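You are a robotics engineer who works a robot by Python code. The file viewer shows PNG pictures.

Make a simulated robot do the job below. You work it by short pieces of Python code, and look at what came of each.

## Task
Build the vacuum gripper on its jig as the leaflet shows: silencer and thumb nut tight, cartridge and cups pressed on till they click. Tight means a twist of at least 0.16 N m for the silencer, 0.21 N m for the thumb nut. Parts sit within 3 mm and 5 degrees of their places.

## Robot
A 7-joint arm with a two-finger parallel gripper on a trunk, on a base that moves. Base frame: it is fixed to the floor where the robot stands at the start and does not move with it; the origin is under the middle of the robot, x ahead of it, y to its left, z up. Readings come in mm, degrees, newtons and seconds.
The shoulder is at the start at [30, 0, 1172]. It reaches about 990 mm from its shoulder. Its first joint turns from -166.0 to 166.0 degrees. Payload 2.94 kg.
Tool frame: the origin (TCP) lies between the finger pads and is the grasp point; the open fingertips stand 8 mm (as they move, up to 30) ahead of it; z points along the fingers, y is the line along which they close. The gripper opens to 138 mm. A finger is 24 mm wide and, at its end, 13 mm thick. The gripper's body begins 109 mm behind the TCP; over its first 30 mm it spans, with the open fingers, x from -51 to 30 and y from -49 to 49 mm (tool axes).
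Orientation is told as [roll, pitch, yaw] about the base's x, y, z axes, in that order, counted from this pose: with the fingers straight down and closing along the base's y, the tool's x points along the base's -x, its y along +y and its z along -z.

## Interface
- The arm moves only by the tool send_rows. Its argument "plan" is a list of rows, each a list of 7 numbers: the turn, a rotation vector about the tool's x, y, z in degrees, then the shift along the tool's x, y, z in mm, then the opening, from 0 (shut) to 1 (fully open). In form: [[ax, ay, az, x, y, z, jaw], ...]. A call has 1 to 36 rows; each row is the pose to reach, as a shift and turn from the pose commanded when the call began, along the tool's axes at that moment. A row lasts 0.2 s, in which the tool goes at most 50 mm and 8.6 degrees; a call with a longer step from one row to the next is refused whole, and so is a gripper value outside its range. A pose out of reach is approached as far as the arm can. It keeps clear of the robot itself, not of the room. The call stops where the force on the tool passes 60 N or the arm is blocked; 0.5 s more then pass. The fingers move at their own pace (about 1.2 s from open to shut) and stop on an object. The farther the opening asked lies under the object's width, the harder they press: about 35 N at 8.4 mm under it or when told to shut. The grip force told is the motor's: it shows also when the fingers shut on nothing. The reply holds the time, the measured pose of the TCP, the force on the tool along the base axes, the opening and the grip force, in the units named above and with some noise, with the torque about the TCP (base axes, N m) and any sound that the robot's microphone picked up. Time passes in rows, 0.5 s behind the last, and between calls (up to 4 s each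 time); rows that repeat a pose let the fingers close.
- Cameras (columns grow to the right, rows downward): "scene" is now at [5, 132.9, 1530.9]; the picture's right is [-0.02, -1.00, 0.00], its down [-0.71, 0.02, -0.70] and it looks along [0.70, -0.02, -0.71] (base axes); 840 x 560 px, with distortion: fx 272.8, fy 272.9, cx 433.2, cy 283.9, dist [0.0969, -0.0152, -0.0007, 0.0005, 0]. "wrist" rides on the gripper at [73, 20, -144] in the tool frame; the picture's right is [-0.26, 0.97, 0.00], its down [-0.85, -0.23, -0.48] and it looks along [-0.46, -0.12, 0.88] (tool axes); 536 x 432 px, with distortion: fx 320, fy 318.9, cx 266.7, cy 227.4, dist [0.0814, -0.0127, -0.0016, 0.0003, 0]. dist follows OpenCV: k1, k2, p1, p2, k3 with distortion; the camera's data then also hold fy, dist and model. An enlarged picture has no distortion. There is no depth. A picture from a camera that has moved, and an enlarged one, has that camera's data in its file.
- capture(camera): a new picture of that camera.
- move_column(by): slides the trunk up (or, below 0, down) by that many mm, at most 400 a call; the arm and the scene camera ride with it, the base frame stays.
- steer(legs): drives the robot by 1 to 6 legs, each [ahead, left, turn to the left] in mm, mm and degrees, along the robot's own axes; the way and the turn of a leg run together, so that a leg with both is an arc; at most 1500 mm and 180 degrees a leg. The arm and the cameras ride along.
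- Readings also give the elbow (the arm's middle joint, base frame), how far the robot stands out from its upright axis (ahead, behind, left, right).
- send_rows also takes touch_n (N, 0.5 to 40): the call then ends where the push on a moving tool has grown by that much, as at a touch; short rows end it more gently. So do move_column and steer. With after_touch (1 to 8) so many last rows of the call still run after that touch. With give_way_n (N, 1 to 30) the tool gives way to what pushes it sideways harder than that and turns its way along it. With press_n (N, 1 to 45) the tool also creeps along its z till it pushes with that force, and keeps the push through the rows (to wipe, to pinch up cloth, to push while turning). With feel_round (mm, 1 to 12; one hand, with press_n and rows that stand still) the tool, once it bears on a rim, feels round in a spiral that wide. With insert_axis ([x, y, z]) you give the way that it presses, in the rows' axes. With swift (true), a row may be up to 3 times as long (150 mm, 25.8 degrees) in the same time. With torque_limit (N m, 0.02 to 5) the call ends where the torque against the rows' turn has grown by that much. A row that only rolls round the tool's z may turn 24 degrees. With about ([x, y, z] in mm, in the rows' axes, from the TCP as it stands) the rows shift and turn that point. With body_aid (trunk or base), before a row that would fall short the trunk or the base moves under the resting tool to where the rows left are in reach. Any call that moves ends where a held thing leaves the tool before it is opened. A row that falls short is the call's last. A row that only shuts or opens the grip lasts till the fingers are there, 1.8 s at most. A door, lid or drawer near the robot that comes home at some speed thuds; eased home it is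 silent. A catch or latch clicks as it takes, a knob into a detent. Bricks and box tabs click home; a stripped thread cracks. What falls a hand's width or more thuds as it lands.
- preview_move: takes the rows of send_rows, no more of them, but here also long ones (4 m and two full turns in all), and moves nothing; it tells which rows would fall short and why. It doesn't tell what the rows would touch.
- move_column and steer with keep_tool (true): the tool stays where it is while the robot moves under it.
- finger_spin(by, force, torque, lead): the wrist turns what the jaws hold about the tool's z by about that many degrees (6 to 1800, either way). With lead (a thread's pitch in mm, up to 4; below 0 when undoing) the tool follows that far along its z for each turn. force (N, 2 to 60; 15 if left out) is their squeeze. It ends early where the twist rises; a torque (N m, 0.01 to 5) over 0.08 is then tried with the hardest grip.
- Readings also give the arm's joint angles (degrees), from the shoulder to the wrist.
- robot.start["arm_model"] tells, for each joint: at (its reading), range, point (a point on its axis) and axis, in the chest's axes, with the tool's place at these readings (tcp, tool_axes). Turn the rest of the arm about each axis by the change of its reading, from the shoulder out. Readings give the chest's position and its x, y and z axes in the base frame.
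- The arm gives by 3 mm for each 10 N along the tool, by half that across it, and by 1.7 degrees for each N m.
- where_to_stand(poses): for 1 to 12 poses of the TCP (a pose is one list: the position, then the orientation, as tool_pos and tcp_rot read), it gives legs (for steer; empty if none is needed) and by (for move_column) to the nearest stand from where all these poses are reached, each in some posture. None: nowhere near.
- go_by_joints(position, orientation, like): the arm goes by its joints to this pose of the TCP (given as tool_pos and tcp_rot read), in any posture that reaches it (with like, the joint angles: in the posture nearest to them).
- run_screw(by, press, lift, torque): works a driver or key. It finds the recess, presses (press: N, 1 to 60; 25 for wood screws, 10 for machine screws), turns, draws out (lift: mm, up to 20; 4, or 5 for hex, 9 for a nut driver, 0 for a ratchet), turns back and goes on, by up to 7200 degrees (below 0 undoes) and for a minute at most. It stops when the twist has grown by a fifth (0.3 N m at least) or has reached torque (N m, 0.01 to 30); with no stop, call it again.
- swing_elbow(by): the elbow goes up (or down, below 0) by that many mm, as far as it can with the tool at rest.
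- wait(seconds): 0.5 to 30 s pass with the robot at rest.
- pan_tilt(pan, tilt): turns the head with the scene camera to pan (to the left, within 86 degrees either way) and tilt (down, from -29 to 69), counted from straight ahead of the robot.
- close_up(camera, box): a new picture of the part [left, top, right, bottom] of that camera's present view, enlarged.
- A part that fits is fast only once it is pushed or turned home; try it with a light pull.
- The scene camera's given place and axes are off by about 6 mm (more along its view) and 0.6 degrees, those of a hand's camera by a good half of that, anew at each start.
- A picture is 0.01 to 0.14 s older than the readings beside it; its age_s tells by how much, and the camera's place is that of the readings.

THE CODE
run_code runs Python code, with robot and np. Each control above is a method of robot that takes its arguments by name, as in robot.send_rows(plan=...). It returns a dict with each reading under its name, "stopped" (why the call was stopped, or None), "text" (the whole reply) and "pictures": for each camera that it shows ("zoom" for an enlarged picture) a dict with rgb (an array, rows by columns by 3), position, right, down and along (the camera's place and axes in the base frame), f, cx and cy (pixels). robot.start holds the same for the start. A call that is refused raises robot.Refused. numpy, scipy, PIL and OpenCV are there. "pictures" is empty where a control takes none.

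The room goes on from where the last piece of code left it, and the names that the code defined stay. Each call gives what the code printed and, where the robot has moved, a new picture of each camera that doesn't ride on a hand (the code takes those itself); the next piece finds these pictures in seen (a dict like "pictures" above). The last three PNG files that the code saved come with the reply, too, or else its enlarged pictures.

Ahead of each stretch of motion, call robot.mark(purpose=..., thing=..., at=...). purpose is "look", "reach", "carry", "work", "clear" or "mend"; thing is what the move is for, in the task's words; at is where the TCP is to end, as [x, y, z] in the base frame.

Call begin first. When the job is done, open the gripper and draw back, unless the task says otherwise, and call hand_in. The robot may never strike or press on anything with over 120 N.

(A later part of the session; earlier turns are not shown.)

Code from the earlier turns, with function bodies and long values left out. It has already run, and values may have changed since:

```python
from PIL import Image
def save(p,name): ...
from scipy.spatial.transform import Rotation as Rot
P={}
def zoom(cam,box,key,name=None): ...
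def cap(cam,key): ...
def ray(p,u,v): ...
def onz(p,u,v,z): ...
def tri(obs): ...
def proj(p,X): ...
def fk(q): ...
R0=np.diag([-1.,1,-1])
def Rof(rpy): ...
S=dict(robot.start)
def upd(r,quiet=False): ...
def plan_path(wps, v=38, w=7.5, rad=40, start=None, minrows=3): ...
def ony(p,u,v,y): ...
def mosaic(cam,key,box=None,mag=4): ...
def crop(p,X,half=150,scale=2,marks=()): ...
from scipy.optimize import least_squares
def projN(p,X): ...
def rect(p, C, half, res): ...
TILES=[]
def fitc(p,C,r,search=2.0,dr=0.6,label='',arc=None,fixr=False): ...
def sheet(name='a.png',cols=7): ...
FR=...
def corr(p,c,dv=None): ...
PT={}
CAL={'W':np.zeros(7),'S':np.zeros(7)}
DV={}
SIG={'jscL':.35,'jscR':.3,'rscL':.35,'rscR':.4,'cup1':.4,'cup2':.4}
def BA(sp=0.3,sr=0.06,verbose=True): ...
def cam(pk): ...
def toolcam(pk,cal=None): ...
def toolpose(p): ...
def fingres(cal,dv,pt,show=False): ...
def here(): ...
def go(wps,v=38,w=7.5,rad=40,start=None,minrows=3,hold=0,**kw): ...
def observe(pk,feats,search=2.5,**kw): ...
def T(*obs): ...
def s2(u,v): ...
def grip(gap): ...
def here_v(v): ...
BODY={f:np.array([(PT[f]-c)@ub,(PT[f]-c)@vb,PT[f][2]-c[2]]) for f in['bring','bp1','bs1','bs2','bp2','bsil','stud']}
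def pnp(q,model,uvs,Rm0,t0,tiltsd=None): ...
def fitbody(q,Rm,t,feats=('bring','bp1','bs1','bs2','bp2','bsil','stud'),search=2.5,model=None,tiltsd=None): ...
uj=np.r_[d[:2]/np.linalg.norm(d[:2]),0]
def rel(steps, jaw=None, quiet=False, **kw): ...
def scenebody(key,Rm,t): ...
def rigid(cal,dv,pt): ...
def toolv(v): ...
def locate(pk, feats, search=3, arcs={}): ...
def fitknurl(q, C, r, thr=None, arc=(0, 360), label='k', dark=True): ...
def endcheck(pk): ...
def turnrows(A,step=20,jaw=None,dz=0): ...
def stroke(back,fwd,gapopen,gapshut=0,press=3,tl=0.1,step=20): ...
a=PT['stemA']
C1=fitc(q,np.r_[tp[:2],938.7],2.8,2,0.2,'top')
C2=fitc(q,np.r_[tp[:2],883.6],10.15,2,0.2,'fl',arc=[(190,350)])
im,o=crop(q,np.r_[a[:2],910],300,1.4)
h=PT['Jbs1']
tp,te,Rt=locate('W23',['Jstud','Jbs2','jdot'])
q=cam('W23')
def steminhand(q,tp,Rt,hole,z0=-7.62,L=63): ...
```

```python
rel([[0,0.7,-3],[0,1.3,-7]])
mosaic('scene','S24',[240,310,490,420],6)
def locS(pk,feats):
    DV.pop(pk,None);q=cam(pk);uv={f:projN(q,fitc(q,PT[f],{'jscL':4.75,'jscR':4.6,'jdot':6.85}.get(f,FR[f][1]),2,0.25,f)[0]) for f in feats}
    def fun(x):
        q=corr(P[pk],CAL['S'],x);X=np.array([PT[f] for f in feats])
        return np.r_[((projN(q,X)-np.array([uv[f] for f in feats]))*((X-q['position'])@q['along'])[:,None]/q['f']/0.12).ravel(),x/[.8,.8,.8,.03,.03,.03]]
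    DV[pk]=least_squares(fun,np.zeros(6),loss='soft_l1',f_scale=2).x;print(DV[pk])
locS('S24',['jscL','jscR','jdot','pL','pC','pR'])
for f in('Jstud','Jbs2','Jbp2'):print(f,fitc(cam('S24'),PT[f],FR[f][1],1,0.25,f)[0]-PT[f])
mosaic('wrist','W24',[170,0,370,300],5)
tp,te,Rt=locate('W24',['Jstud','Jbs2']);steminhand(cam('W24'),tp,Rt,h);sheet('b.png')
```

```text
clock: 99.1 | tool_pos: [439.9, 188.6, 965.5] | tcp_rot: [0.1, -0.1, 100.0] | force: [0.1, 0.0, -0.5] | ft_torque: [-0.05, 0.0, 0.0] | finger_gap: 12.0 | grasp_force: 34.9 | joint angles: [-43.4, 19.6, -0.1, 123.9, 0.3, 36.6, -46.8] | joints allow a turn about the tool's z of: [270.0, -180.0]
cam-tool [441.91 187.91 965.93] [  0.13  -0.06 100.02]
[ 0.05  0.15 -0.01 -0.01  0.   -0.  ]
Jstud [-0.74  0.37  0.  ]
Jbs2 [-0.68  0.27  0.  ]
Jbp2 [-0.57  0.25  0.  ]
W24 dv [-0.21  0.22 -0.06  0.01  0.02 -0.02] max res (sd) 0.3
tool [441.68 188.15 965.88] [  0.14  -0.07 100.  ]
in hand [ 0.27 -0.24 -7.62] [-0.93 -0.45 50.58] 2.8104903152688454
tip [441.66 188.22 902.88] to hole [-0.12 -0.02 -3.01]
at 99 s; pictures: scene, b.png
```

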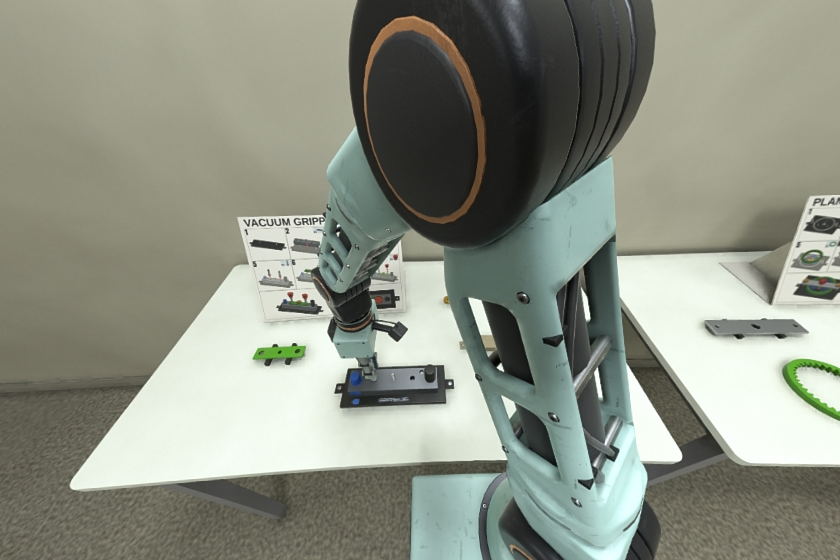

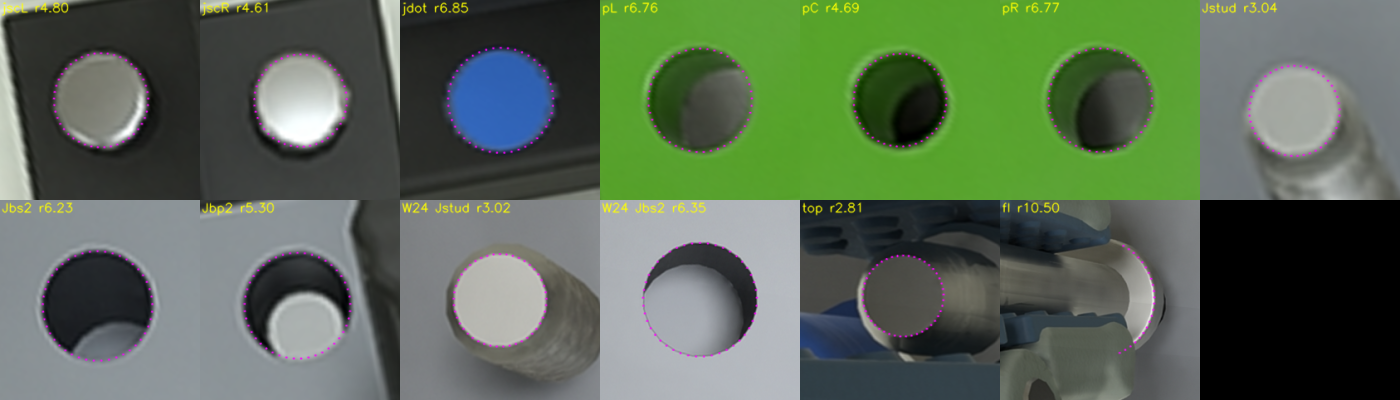

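```python
rel([[0,0,-z] for z in(2,4,6.5,9.5,12.5,14.5,16,17)],touch_n=7)
```

```text
clock: 100.8 | tool_pos: [441.5, 189.5, 950.9] | tcp_rot: [0.1, -0.2, 100.0] | force: [-1.1, 0.7, 3.2] | ft_torque: [0.02, 0.01, -0.03] | finger_gap: 12.0 | grasp_force: 34.4 | joint angles: [-43.2, 21.5, 0.1, 124.4, 0.3, 34.0, -46.8] | joints allow a turn about the tool's z of: [270.0, -180.0]
cam-tool [442.64 187.51 950.55] [ 0.05 -0.13 99.97]
at 101 s; pictures: scene
```

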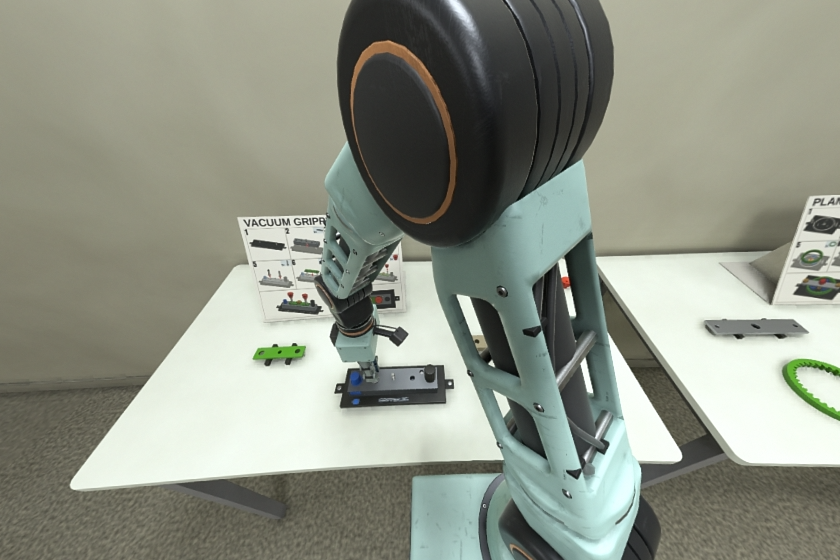

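```python
robot.mark(purpose='clear',thing='stem',at=[441.5,188,1005])
grip(30)
b=PT['stemB'];t0=np.array([441.0,188.4,949.6])
robot.mark(purpose='reach',thing='stem',at=[float(b[0]),float(b[1]),931])
go([([t0[0],t0[1],1010],100.1,32),([b[0],b[1],1000],100.1,32),([b[0],b[1],964],100.1,32)],rad=[24,17],start=(t0,[0.05,-0.1,100]))
mosaic('wrist','W25',[150,0,380,300],5)
Image.fromarray(P['W25']['rgb'][:1500,750:1900]).resize((690,900),Image.LANCZOS).save('a.png')
PT['rh3']=np.r_[(2*PT['stemB']-PT['stemA'])[:2],879.8]
tp,te,Rt=locate('W25',['stemB','flB'],arcs={'flB':[(140,400)]});sheet('b.png')
```

```text
clock: 101.6 | tool_pos: [440.6, 187.8, 950.3] | tcp_rot: [0.1, 0.2, 99.9] | force: [-0.2, 0.1, 0.2] | mean force: [-0.25, 0.4, 0.42] | ft_torque: [0.01, -0.04, -0.01] | finger_gap: 29.6 | grasp_force: 0.1 | joint angles: [-43.6, 21.8, -0.1, 124.3, -0.1, 34.1, -46.3] | joints allow a turn about the tool's z of: [270.0, -180.0]
clock: 104.9 | tool_pos: [607.4, -112.8, 962.8] | tcp_rot: [0.1, 0.1, 100.4] | force: [-0.7, -0.4, 0.6] | ft_torque: [0.03, -0.02, 0.0] | finger_gap: 32.5 | grasp_force: 0.0 | joint angles: [-4.2, 21.6, -14.2, 122.2, 8.4, 37.2, -106.2] | joints allow a turn about the tool's z of: [330.0, -130.0]
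cam-tool [ 608.3  -112.45  963.98] [  0.1    0.07 100.43]
W25 dv [ 0.1   0.57  0.62 -0.01  0.   -0.  ] max res (sd) 0.8
tool [ 608.4  -111.89  964.6 ] [  0.1    0.07 100.43]
at 105 s; pictures: scene, a.png, b.png
```

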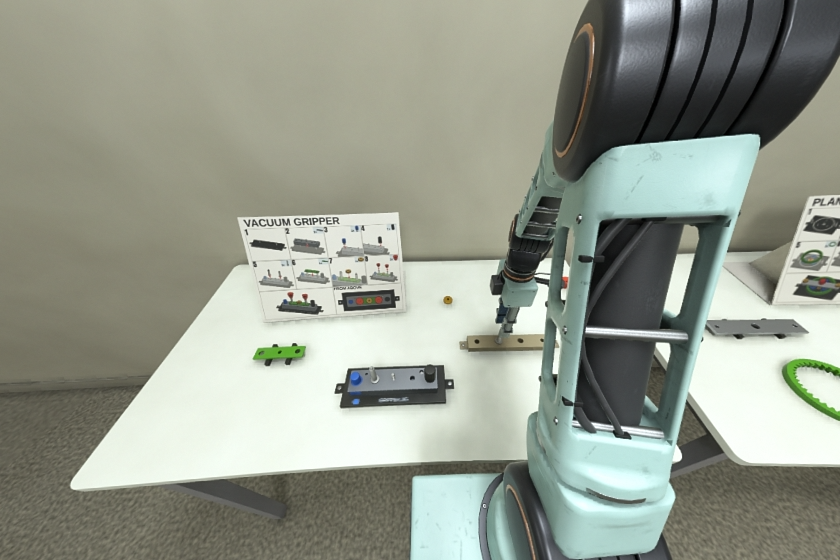

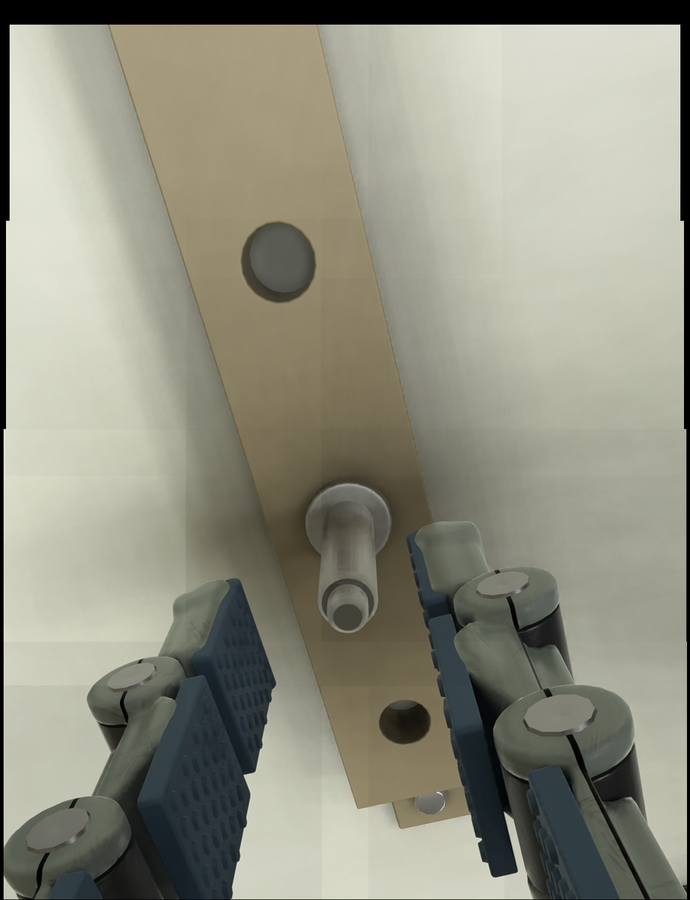

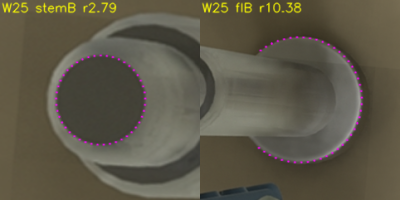

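```python
go([([b[0]+0.1,b[1],931],100.3,27)],v=16,start=(tp,te*[.5,.5,1]))
grip(0)
mosaic('wrist','W26',[170,0,370,300],5)
tp,te,Rt=locate('W26',['rh3']);q=cam('W26')
z0=tp[2]-938.8;steminhand(q,tp,Rt,b,z0)
assert abs(S['finger_gap']-12)<1.5
h=PT['Jbs2']
robot.mark(purpose='carry',thing='stem',at=[float(h[0]),float(h[1]),951])
go([([tp[0],tp[1],1005],100.1,None),([h[0],h[1],1014],100.1,None),([h[0],h[1],973],100.1,None)],rad=[30,16],start=(tp,te*[.5,.5,1]))
mosaic('wrist','W27',[130,0,400,390],5)
Image.fromarray(P['W27']['rgb'][:1950,650:2000]).resize((810,1170),Image.LANCZOS).save('a.png');sheet('b.png')
```

```text
clock: 106.1 | tool_pos: [605.6, -110.2, 929.9] | tcp_rot: [0.1, 0.1, 100.4] | force: [-0.1, 0.5, 0.3] | ft_torque: [0.01, -0.02, -0.02] | finger_gap: 28.4 | grasp_force: 0.0 | joint angles: [-2.8, 25.7, -12.5, 123.3, 10.0, 31.9, -107.5] | joints allow a turn about the tool's z of: [330.0, -130.0]
cam-tool [ 607.29 -111.15  929.52] [  0.12   0.19 100.52]
clock: 106.9 | tool_pos: [605.6, -110.2, 930.0] | tcp_rot: [0.0, 0.1, 100.0] | force: [-0.1, -0.3, -0.4] | mean force: [-0.04, 0.02, 0.17] | ft_torque: [0.01, -0.02, 0.02] | finger_gap: 11.9 | grasp_force: 34.8 | joint angles: [-2.9, 25.7, -12.6, 123.3, 10.1, 31.9, -107.1] | joints allow a turn about the tool's z of: [330.0, -130.0]
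W26 dv [-0.72  0.28 -0.05  0.01  0.02  0.  ] max res (sd) 0.1
tool [ 606.87 -110.75  930.73] [-0.02  0.26 99.89]
in hand [ 1.06 -0.29 -8.06] [-0.19 -0.71 50.13] 2.80262067129923
tip [ 607.09 -111.    867.73] to hole [-0.44 -0.98 71.21]
clock: 109.7 | tool_pos: [455.1, 99.7, 973.2] | tcp_rot: [-0.2, -0.2, 100.5] | force: [-0.1, 0.2, 0.1] | ft_torque: [-0.02, 0.02, 0.03] | finger_gap: 11.9 | grasp_force: 34.6 | joint angles: [-31.5, 12.0, 0.7, 134.3, -0.1, 33.6, -58.1] | joints allow a turn about the tool's z of: [290.0, -170.0]
cam-tool [455.82  99.25 972.95] [ -0.03  -0.11 100.44]
at 110 s; pictures: scene, a.png, b.png
```

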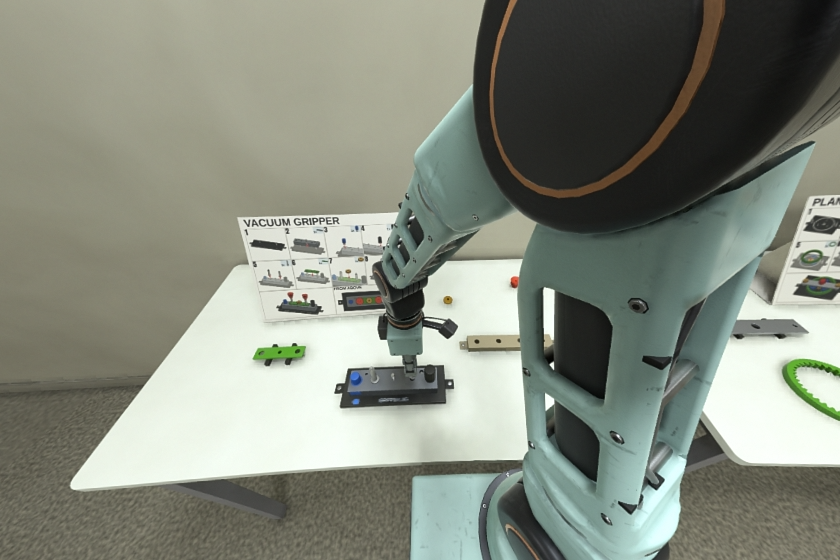

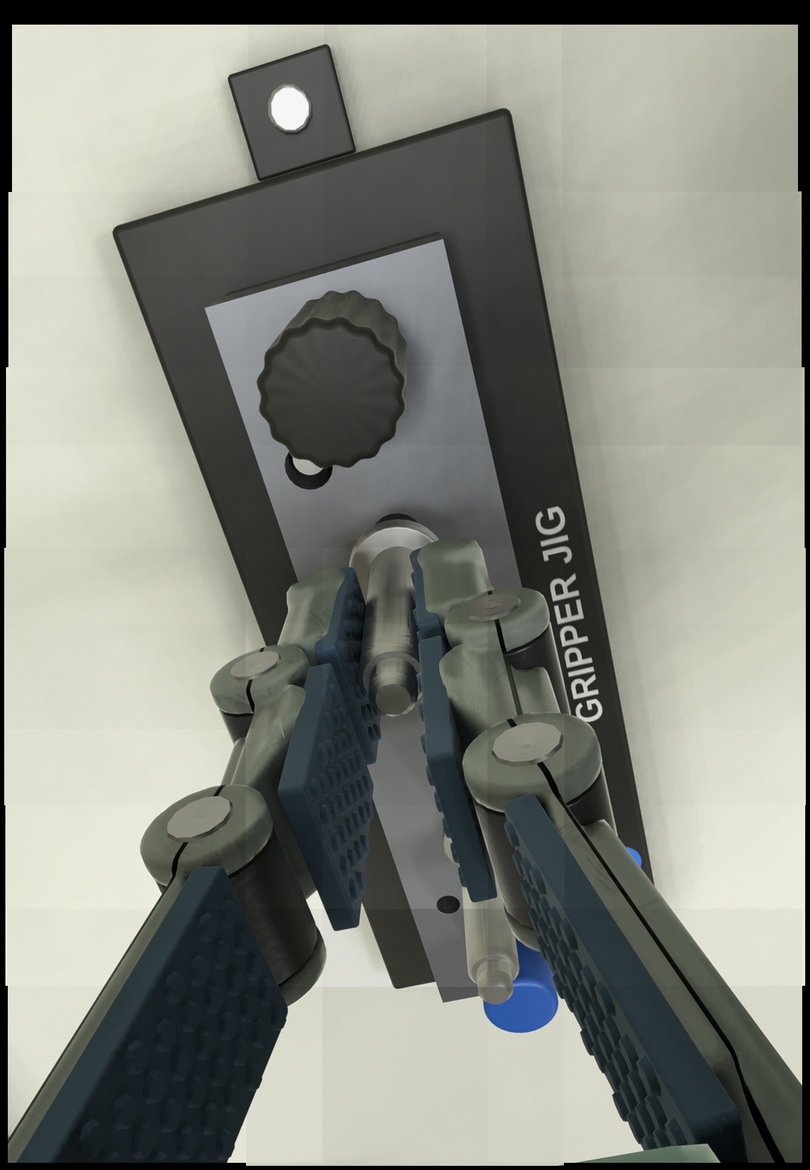

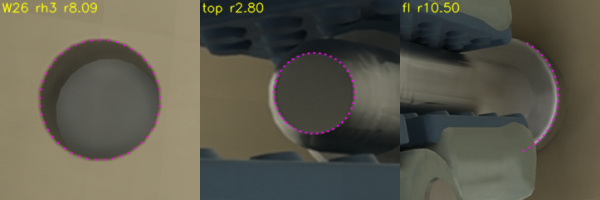

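```python
tp,te,Rt=locate('W27',['Jbp1','Jbp2'],arcs={'Jbp2':[(10,175)]});q=cam('W27')
steminhand(q,tp,Rt,h,z0)
print(fitknurl(q,PT['Jbsil']+[0,0,40.3],13.0,arc=(-40,50)),PT['Jbsil'])
print(fitc(q,h,6.3,1,0,'h',arc=[(245,315)],fixr=True),h)
tip=tp+Rt@[0.8,-0.2,63];print(h-tip);sheet('b.png')
```

```text
W27 dv [ 0.22 -0.1  -0.39 -0.01 -0.01 -0.06] max res (sd) 0.3
tool [456.14  99.12 972.54] [ -0.04  -0.1  100.38]
in hand [ 1.04 -0.26 -8.07] [-0.39 -0.47 50.13] 2.8151003104728196
tip [456.31  99.26 909.54] to hole [ 0.88  0.57 -9.63]
(array([464.57,  57.59, 940.24]), np.float64(13.05), 16, np.float64(0.36), np.float64(7.34)) [464.63  57.65 899.94]
(array([457.16,  99.86, 899.91]), np.float64(6.3), np.float64(0.0173689213835837)) [457.19  99.83 899.91]
[ 0.68  1.35 -9.63]
at 110 s; pictures: b.png
```

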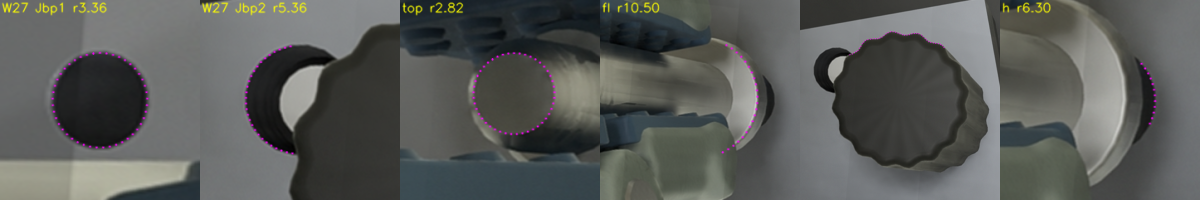

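```python
rel([[0.3,0.6,-3],[0.6,1.15,-7]])
mosaic('wrist','W28',[190,100,370,390],5)
tp,te,Rt=locate('W28',['Jbp1','Jbp2'],arcs={'Jbp2':[(20,160)]})
e=h-(tp+Rt@[0.7,-0.2,63]);print(e);sheet('b.png')
if np.linalg.norm(e[:2])<1.0:
    rel([[e[0]*.8,e[1]*.8,-z] for z in(1.5,3.5,6.5,9.5,12.5,14.5,16,17)],touch_n=7)
```

```text
clock: 110.6 | tool_pos: [456.2, 100.3, 965.8] | tcp_rot: [-0.1, -0.3, 100.5] | force: [0.3, 0.9, -0.5] | ft_torque: [-0.02, -0.04, -0.01] | finger_gap: 11.9 | grasp_force: 34.8 | joint angles: [-34.7, 13.1, -2.6, 134.2, 1.4, 32.6, -59.4] | joints allow a turn about the tool's z of: [290.0, -170.0]
cam-tool [456.07 101.04 967.2 ] [ -0.08  -0.14 100.41]
W28 dv [ 0.69 -0.67 -0.41 -0.02 -0.02 -0.13] max res (sd) 0.5
tool [456.98 100.3  966.77] [ -0.1   -0.11 100.28]
[-0.2   0.04 -3.86]
clock: 112.4 | tool_pos: [454.1, 99.8, 951.1] | tcp_rot: [0.0, -0.4, 100.5] | force: [-1.2, 2.6, 3.0] | ft_torque: [0.09, 0.09, -0.03] | finger_gap: 11.9 | grasp_force: 34.8 | joint angles: [-34.1, 15.5, -2.3, 134.9, 1.8, 29.4, -60.1] | joints allow a turn about the tool's z of: [290.0, -170.0]
cam-tool [456.91  99.34 951.16] [ -0.11  -0.33 100.45]
at 112 s; pictures: scene, b.png
```

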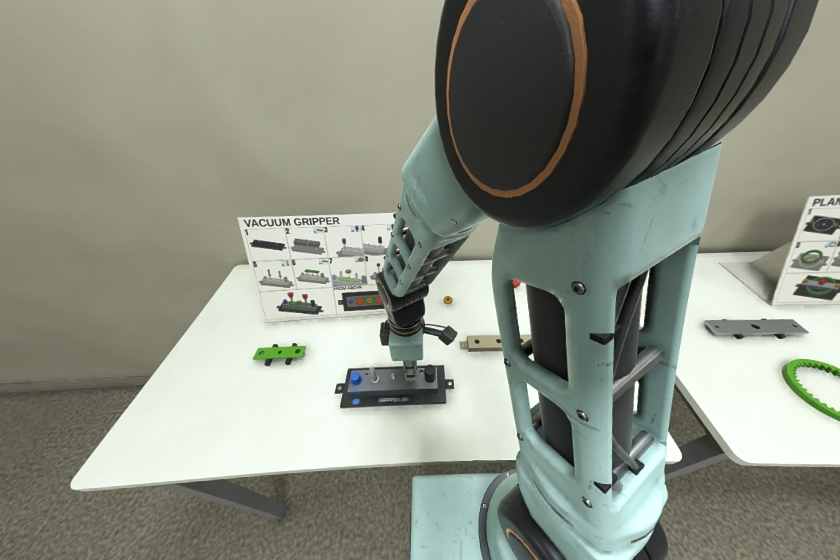

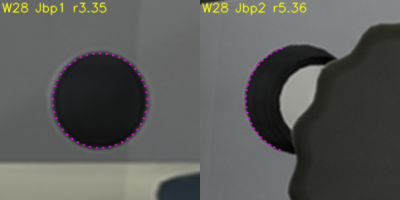

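```python
robot.mark(purpose='clear',thing='stem',at=[457,100,1005])
grip(30)
pc=PT['pC'];d=PT['pR']-PT['pL'];yp=90+np.degrees(np.arctan2(d[0],-d[1]));print(pc,yp)
t0,e0=here();t0=(t0+np.array([456.6,99.9,950]))/2
robot.mark(purpose='reach',thing='green plate',at=[float(pc[0]),float(pc[1]),900])
go([([t0[0],t0[1],1010],100.3,34),([pc[0]-8,pc[1]-60,1005],yp,54),([pc[0],pc[1],965],yp,54),([pc[0],pc[1],935],yp,54)],rad=[24,60,25],start=(t0,e0*[.5,.5,1]))
mosaic('wrist','W29',[130,0,400,330],5)
Image.fromarray(P['W29']['rgb'][:1650,650:2000]).resize((810,990),Image.LANCZOS).save('a.png')
mosaic('scene','S29',[240,310,490,420],6)
Image.fromarray(P['S29']['rgb'][1900:2500,1450:2850]).save('b.png')
```

```text
clock: 113.6 | tool_pos: [454.0, 99.8, 951.1] | tcp_rot: [0.0, -0.4, 100.5] | force: [0.4, 0.3, 0.4] | mean force: [-0.12, 0.4, 0.2] | ft_torque: [0.02, -0.02, -0.01] | finger_gap: 29.7 | grasp_force: 0.1 | joint angles: [-34.1, 15.5, -2.3, 134.9, 1.9, 29.3, -60.1] | joints allow a turn about the tool's z of: [290.0, -170.0]
[492.92 466.2  877.12] 100.2045604177551
clock: 116.9 | tool_pos: [491.3, 467.7, 933.0] | tcp_rot: [0.1, 0.0, 100.4] | force: [-0.1, 0.1, -0.5] | ft_torque: [0.02, -0.03, 0.0] | finger_gap: 52.5 | grasp_force: 0.0 | joint angles: [-53.3, 59.0, 2.3, 57.0, -2.1, 64.2, -34.9] | joints allow a turn about the tool's z of: [230.0, -150.0]
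cam-tool [493.37 466.92 934.22] [  0.08   0.04 100.4 ]
at 117 s; pictures: scene, a.png, b.png
```

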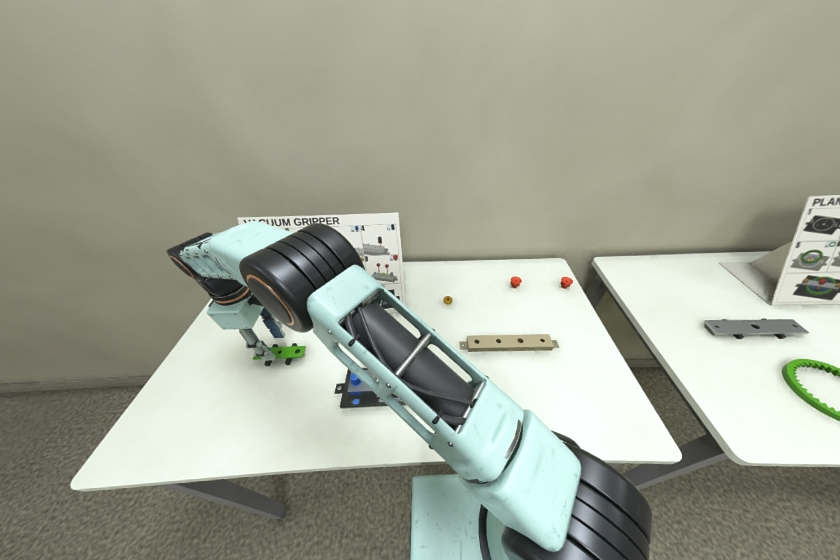

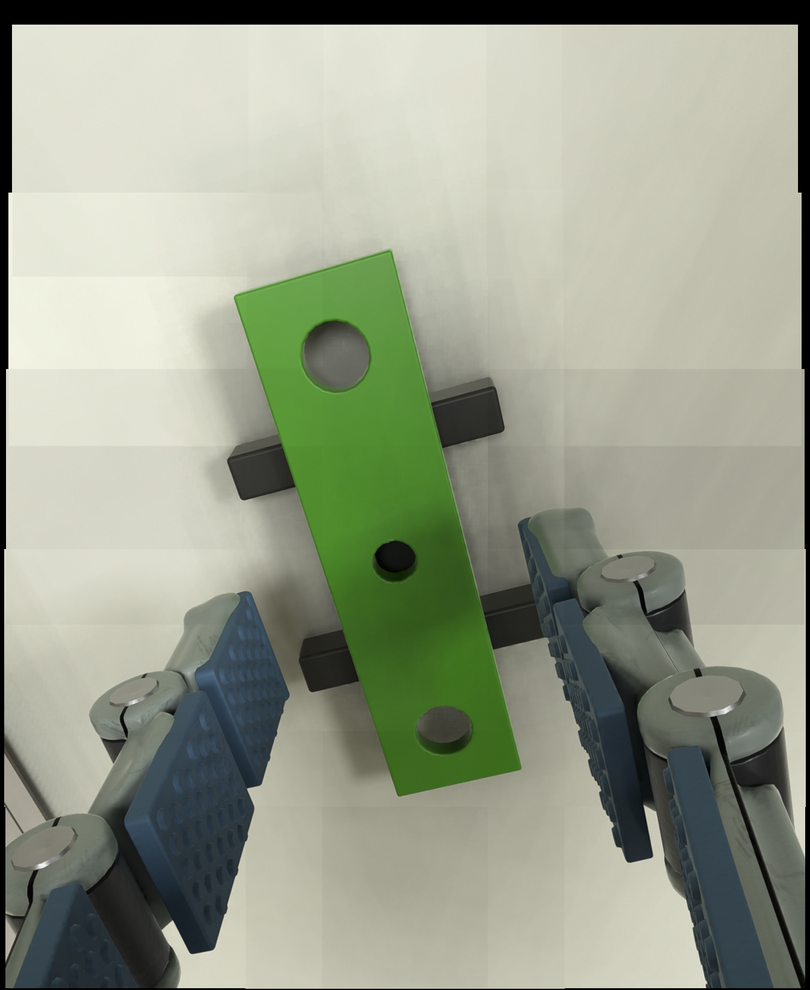

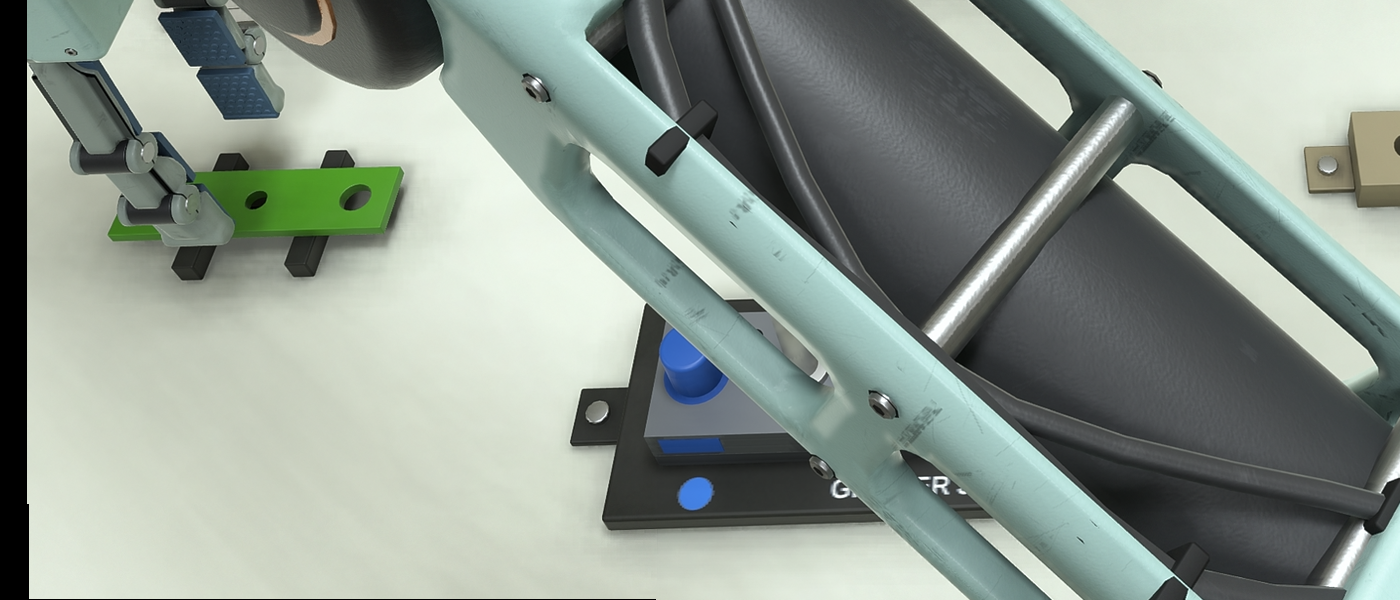

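```python
q=cam('W29');tp,te,Rt=toolv('W29')
L=np.linalg.norm(BODY['bs1']-BODY['bs2']);print(L,np.linalg.norm(PT['pL']-PT['pR']),np.linalg.norm(PT['bs1']-PT['bs2']))
for z in(877.1,):
    H={f:fitc(q,np.r_[PT[f][:2],z],FR[f][1]+0.1,2.5,0.4,f) for f in('pL','pC','pR')};print(H,np.linalg.norm(H['pL'][0]-H['pR'][0]))
sheet('c.png')
a,o1=crop(q,H['pL'][0],80,5);b_,o2=crop(q,H['pR'][0],80,5);print(o1,o2);Image.fromarray(np.hstack([a,b_])).save('a.png')
qt=toolcam('W25')
mk=[[sx*12,sy*16.35,29.5] for sx in(1,-1) for sy in(1,-1)]
im,o=crop(qt,[0,0,29.5],230,2.2,mk);print(o);Image.fromarray(im).save('b.png')
for uv in((235,296),(391,250),(521,769),(398,796)):print(onz(q,650+uv[0]/.6,uv[1]/.6,877.1))
print('bar',T(('W29',650+504/.6,431/.6),('S29',1450+285,1900+265)))
```

```text
89.76375272469252 89.70634673206165 89.90463472500882
{'pL': (array([486.65, 511.6 , 877.1 ]), np.float64(6.881658291283294), np.float64(0.04722433961383184)), 'pC': (array([494.69, 467.19, 877.1 ]), np.float64(4.851669053734188), np.float64(0.05133164600505768)), 'pR': (array([502.55, 422.7 , 877.1 ]), np.float64(6.817111156446139), np.float64(0.07517575787027332))} 90.30397772911397
(1309, 1137) (1128, 513)
(1084, 786)
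[520.65 409.89 877.1 ]
[489.59 404.24 877.1 ]
[468.28 524.32 877.1 ]
[499.46 529.88 877.1 ]
bar (array([468.71, 442.71, 867.27]), [0.13, 0.13])
at 117 s; pictures: c.png, a.png, b.png
```

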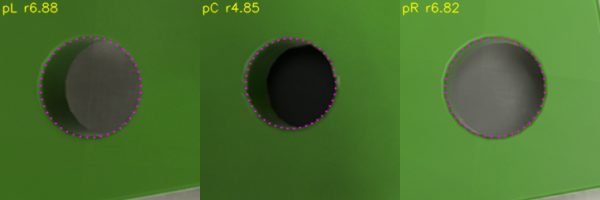

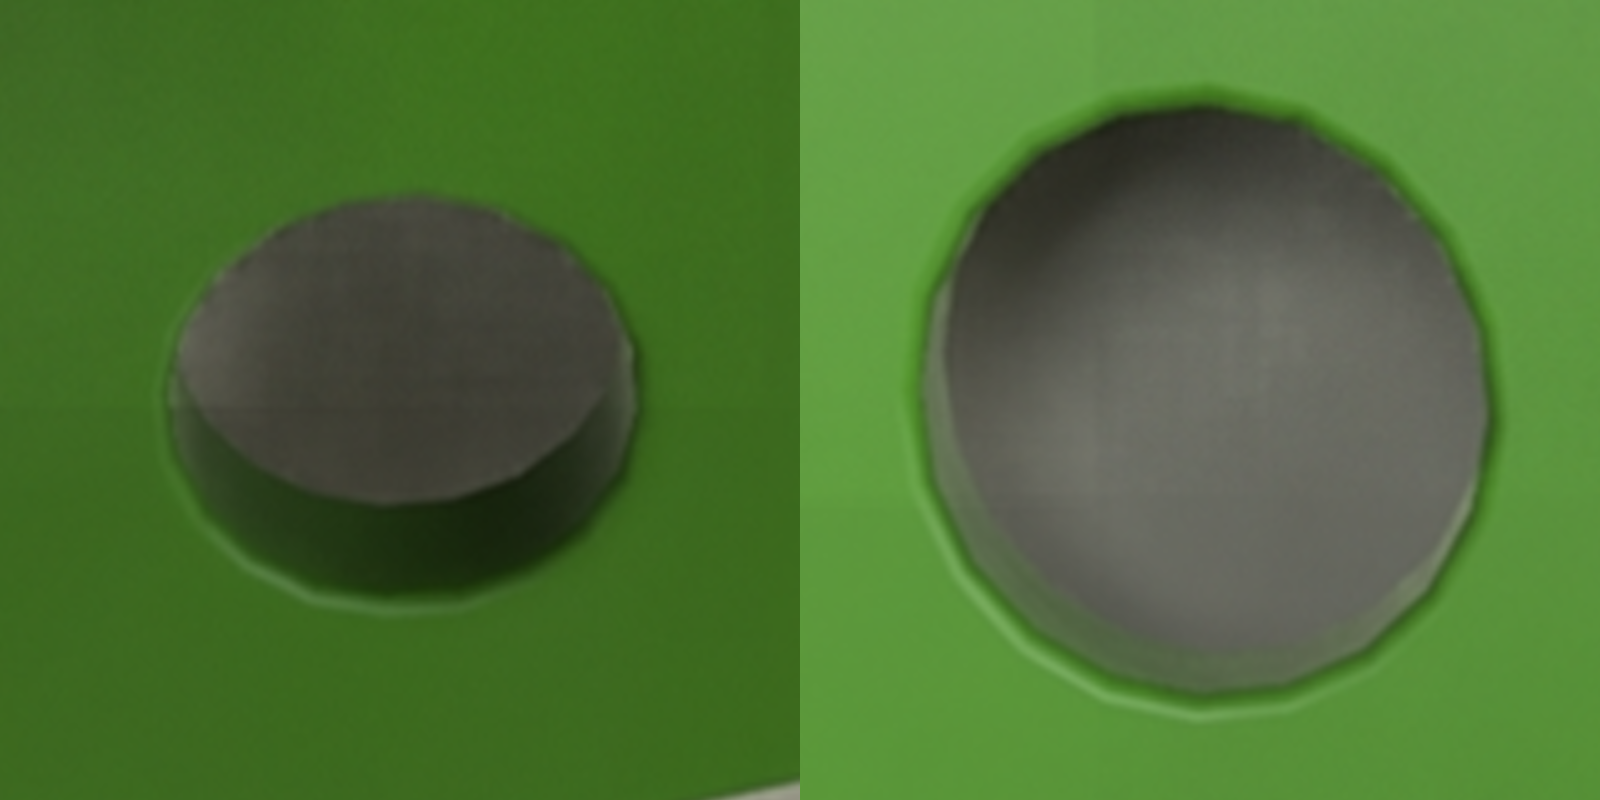

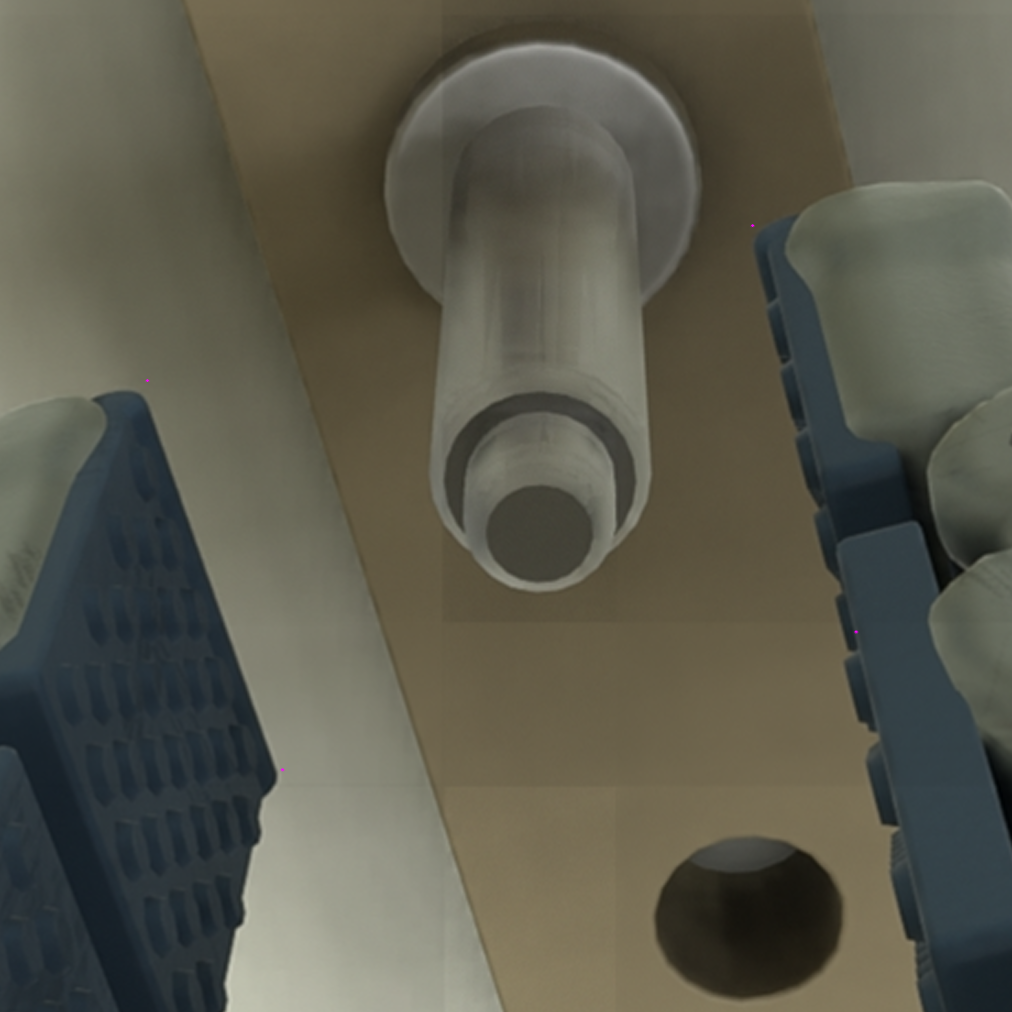

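```python
go([([494.5,466.8,899.6],100.2,46)],v=16,start=(tp,te*[.5,.5,1]))
grip(0)
mosaic('wrist','W30',[170,50,370,330],5)
PL={'pL':np.array([-44.9,0,0]),'pC':np.array([0,0,0.]),'pR':np.array([44.9,0,0])}
FR['pL']=FR['pR']=(877,6.8);FR['pC']=(877,4.8)
def fitplate(q,C,yaw,search=2.5):
    Rm=Rot.from_euler('z',yaw-90,degrees=True).as_matrix()
    return fitbody(q,Rm,np.array(C,float),('pL','pC','pR'),search,PL,tiltsd=0.5)
tp,te,Rt=toolv('W30');Rp,tpl,_=fitplate(cam('W30'),[tp[0],tp[1],878],100.2)
pin=Rt.T@(tpl-tp);print('in hand',pin,Rot.from_matrix(Rt.T@Rp@R0).as_euler('xyz',degrees=True));sheet('b.png')
Image.fromarray(P['W30']['rgb'][250:1650,850:1850]).resize((700,980),Image.LANCZOS).save('a.png')
```

```text
clock: 118.2 | tool_pos: [491.6, 465.3, 898.0] | tcp_rot: [0.2, 0.2, 100.2] | force: [-0.7, 1.1, 0.5] | ft_torque: [0.01, -0.02, -0.02] | finger_gap: 47.3 | grasp_force: 0.0 | joint angles: [-53.2, 61.6, 2.3, 57.9, -2.3, 60.7, -34.6] | joints allow a turn about the tool's z of: [230.0, -160.0]
cam-tool [493.57 465.22 898.52] [  0.11   0.19 100.16]
clock: 119.0 | tool_pos: [491.6, 465.2, 898.2] | tcp_rot: [0.1, 0.2, 100.2] | force: [0.4, 1.0, 0.0] | mean force: [-0.01, -0.4, -0.21] | ft_torque: [0.01, -0.02, -0.05] | finger_gap: 32.2 | grasp_force: 34.8 | joint angles: [-53.2, 61.5, 2.3, 58.0, -2.3, 60.6, -34.6] | joints allow a turn about the tool's z of: [230.0, -160.0]
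pose [493.05 463.51 884.02] [-0.    0.59 11.54] maxres 0.05
in hand [ 1.4   0.76 14.64] [-0.18  0.51 88.62]
at 119 s; pictures: scene, b.png, a.png
```

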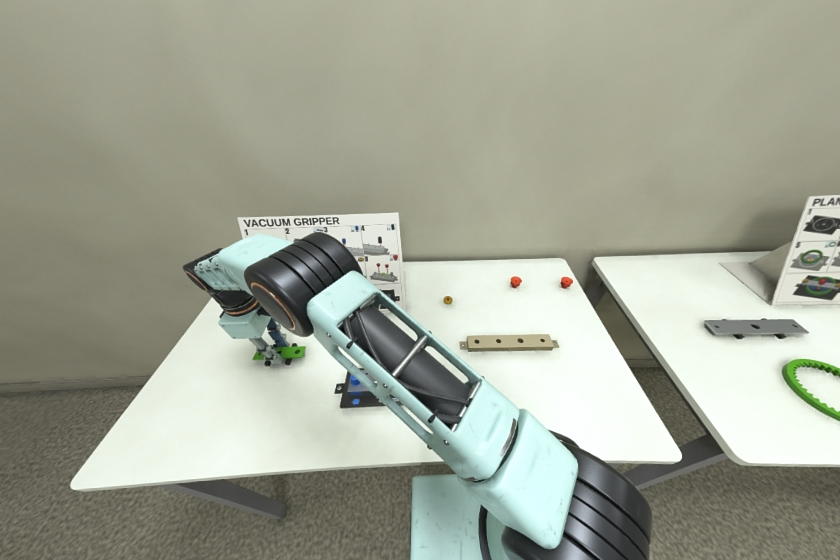

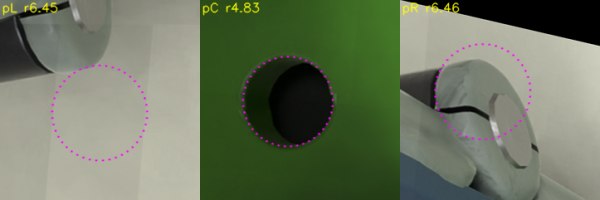

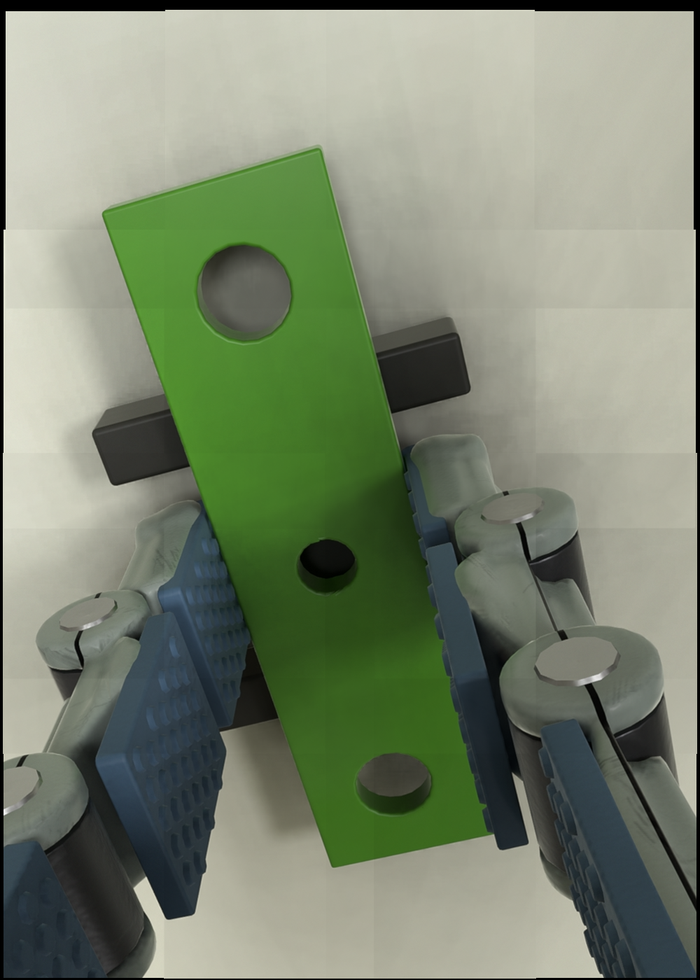

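```python
def fitplate(q,C,yaw,search=2.5):
    Rm=Rot.from_euler('z',yaw-180,degrees=True).as_matrix()
    return fitbody(q,Rm,np.array(C,float),('pL','pC','pR'),search,PL,tiltsd=0.5)
Rp,tpl,_=fitplate(cam('W30'),[tp[0],tp[1],878],100.2)
pin=Rt.T@(tpl-tp);print('in hand',pin,Rot.from_matrix(Rt.T@Rp@R0).as_euler('xyz',degrees=True))
h=PT['Jstud']
robot.mark(purpose='carry',thing='green plate',at=[float(h[0]),float(h[1]),931])
go([([tp[0],tp[1],945],100.2,None),([h[0]+25,h[1]+190,1018],100.1,None),([h[0],h[1]-.5,1018],100.05,None),([h[0],h[1]-.5,995],100.05,None)],rad=[22,70,11],start=(tp,te*[.5,.5,1]))
mosaic('wrist','W31',[130,0,400,390],5)
Image.fromarray(P['W31']['rgb'][:1950,650:2000]).resize((810,1170),Image.LANCZOS).save('a.png');sheet('b.png')
mosaic('scene','S31',[330,310,470,420],6)
im,o=crop(cam('S31'),h,380,1.5);Image.fromarray(im[250:850]).save('c.png')
```

```text
pose [493.39 466.58 877.51] [  0.    -0.07 -79.72] maxres 0.03
in hand [-1.58 -0.12 21.13] [ -0.07   0.11 179.88]
clock: 122.1 | tool_pos: [447.7, 143.8, 993.5] | tcp_rot: [0.2, 0.2, 100.2] | force: [0.3, 0.9, -0.3] | ft_torque: [0.02, -0.02, -0.01] | finger_gap: 32.2 | grasp_force: 34.7 | joint angles: [-38.0, 12.7, 0.4, 128.2, -0.1, 39.3, -51.5] | joints allow a turn about the tool's z of: [280.0, -130.0]
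cam-tool [448.05 143.67 994.45] [ 0.16  0.15 99.99]
at 122 s; pictures: scene, a.png, b.png, c.png
```

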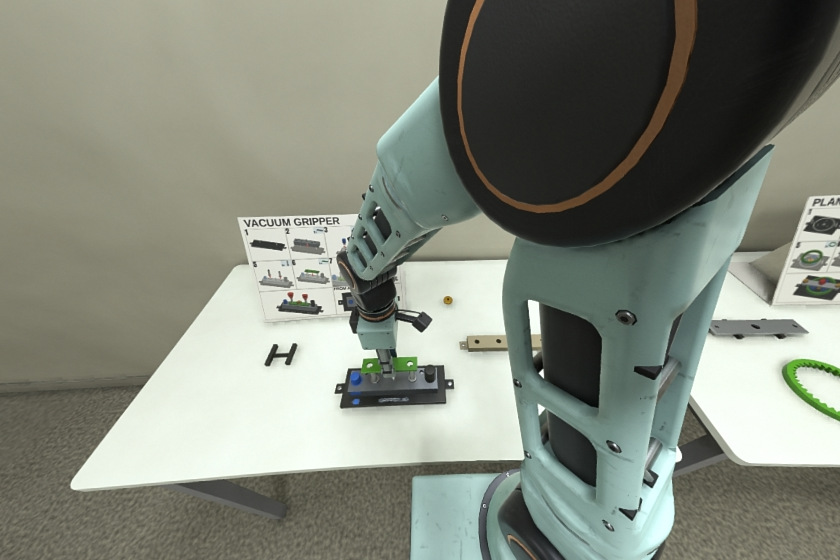

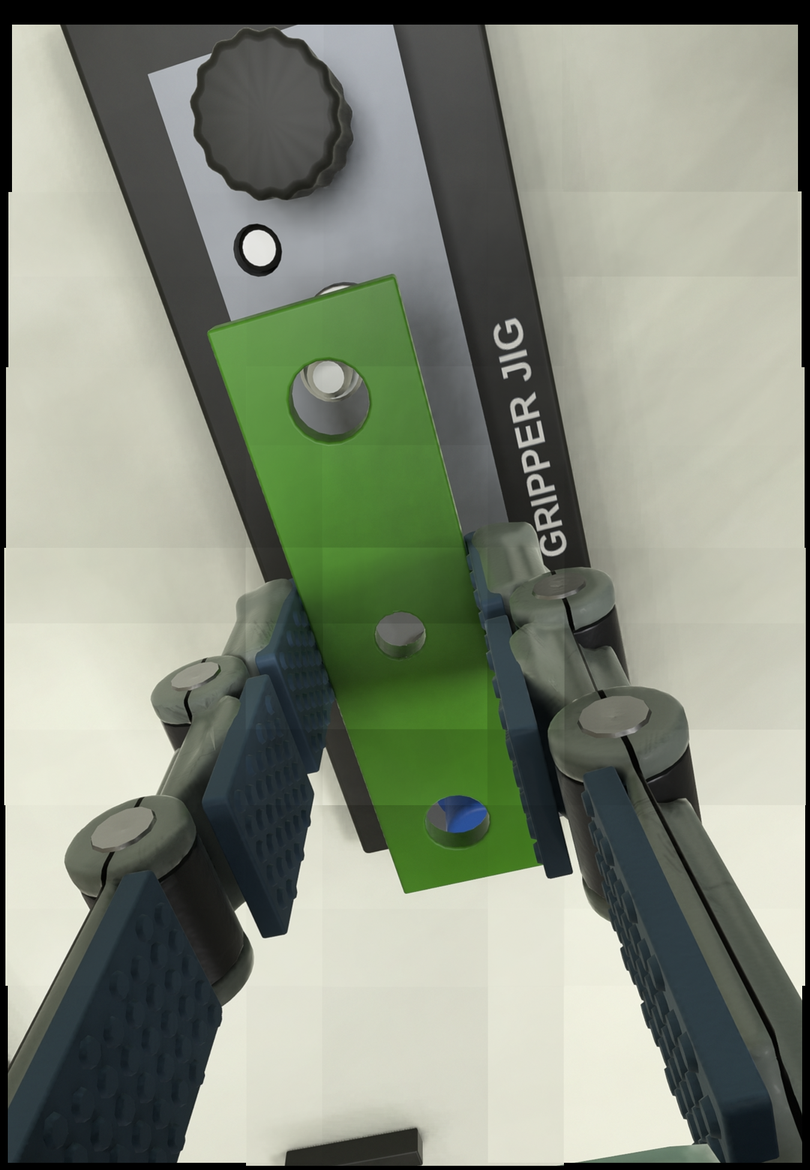

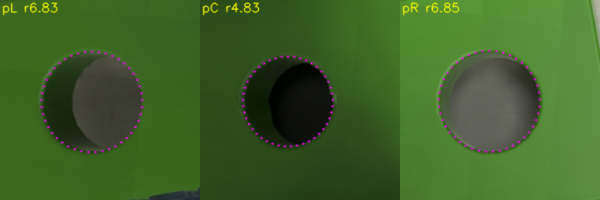

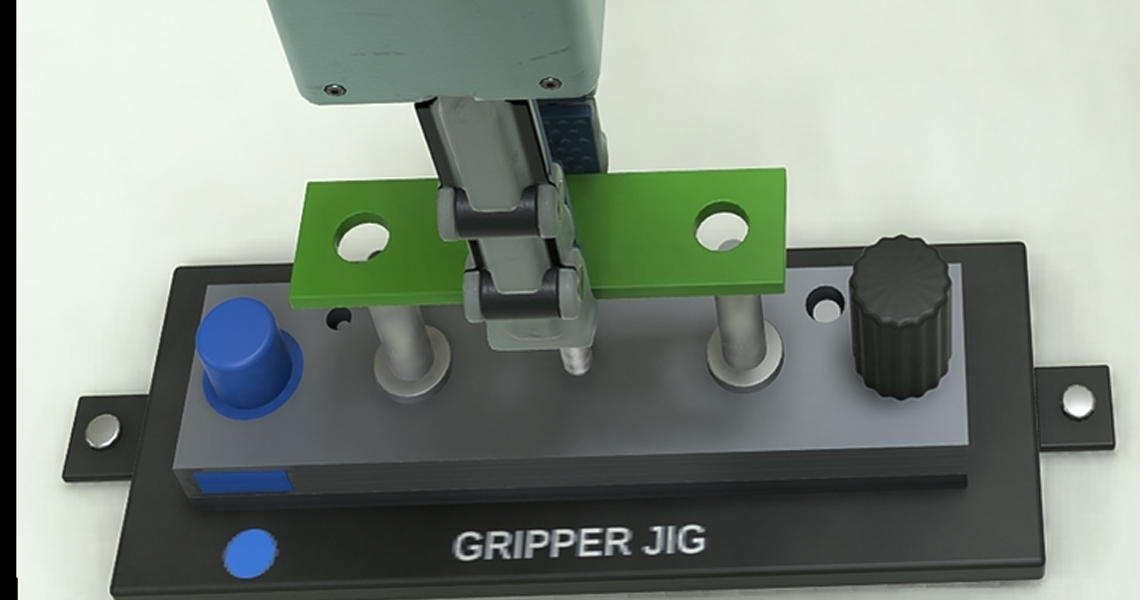

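```python
for i in'12':PT['Jtop'+i]=PT['Jbs'+i]+[0,0,58.9];FR['Jtop'+i]=(958.8,2.8)
def platecheck(pk,feats=('Jbp2','Jtop2')):
    tp,te,Rt=locate(pk,list(feats));q=cam(pk)
    Rp,tpl,_=fitplate(q,tp+Rt@pin,te[2],1.5);print('in hand',Rt.T@(tpl-tp))
    d=PT['Jbs2']-PT['Jbs1'];ay=np.degrees(np.arctan2(d[1],d[0]))
    e=np.r_[(PT['Jstud']-tpl)[:2],ay-Rot.from_matrix(Rp).as_euler('xyz',degrees=True)[2]];print('error',e,'top z',tpl[2]);return e,tpl
e,tpl=platecheck('W31')
print(fitknurl(cam('W31'),PT['Jbsil']+[0,0,40.3],13.0,arc=(-40,90)),PT['Jbsil'])
locS('S31',['Jbp1','Jbp2'])
a=fitc(cam('S31'),tpl-44.9*uj,6.75,2,0.2,'pL')[0];b_=fitc(cam('S31'),tpl+44.9*uj,6.75,2,0.2,'pR')[0];print(a-PT['Jbs1'],b_-PT['Jbs2'])
sheet('b.png',5)
```

```text
W31 dv [ 0.23  0.29  0.76 -0.01 -0.11  0.02] max res (sd) 1.1
tool [448.52 143.94 995.2 ] [  0.06   0.18 100.01]
pose [448.4  145.83 972.97] [  0.     0.68 -79.78] maxres 0.05
in hand [-1.96 -0.23 22.23]
error [ 0.96 -1.87 -0.17] top z 972.9689315244027
(array([464.29,  57.35, 940.24]), np.float64(13.2), 16, np.float64(0.36), np.float64(7.42)) [464.63  57.65 899.94]
[ 0.64 -0.08 -0.09  0.01 -0.01 -0.02]
[-1.08  1.31 73.1 ] [-0.79  1.45 73.06]
at 122 s; pictures: b.png
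```

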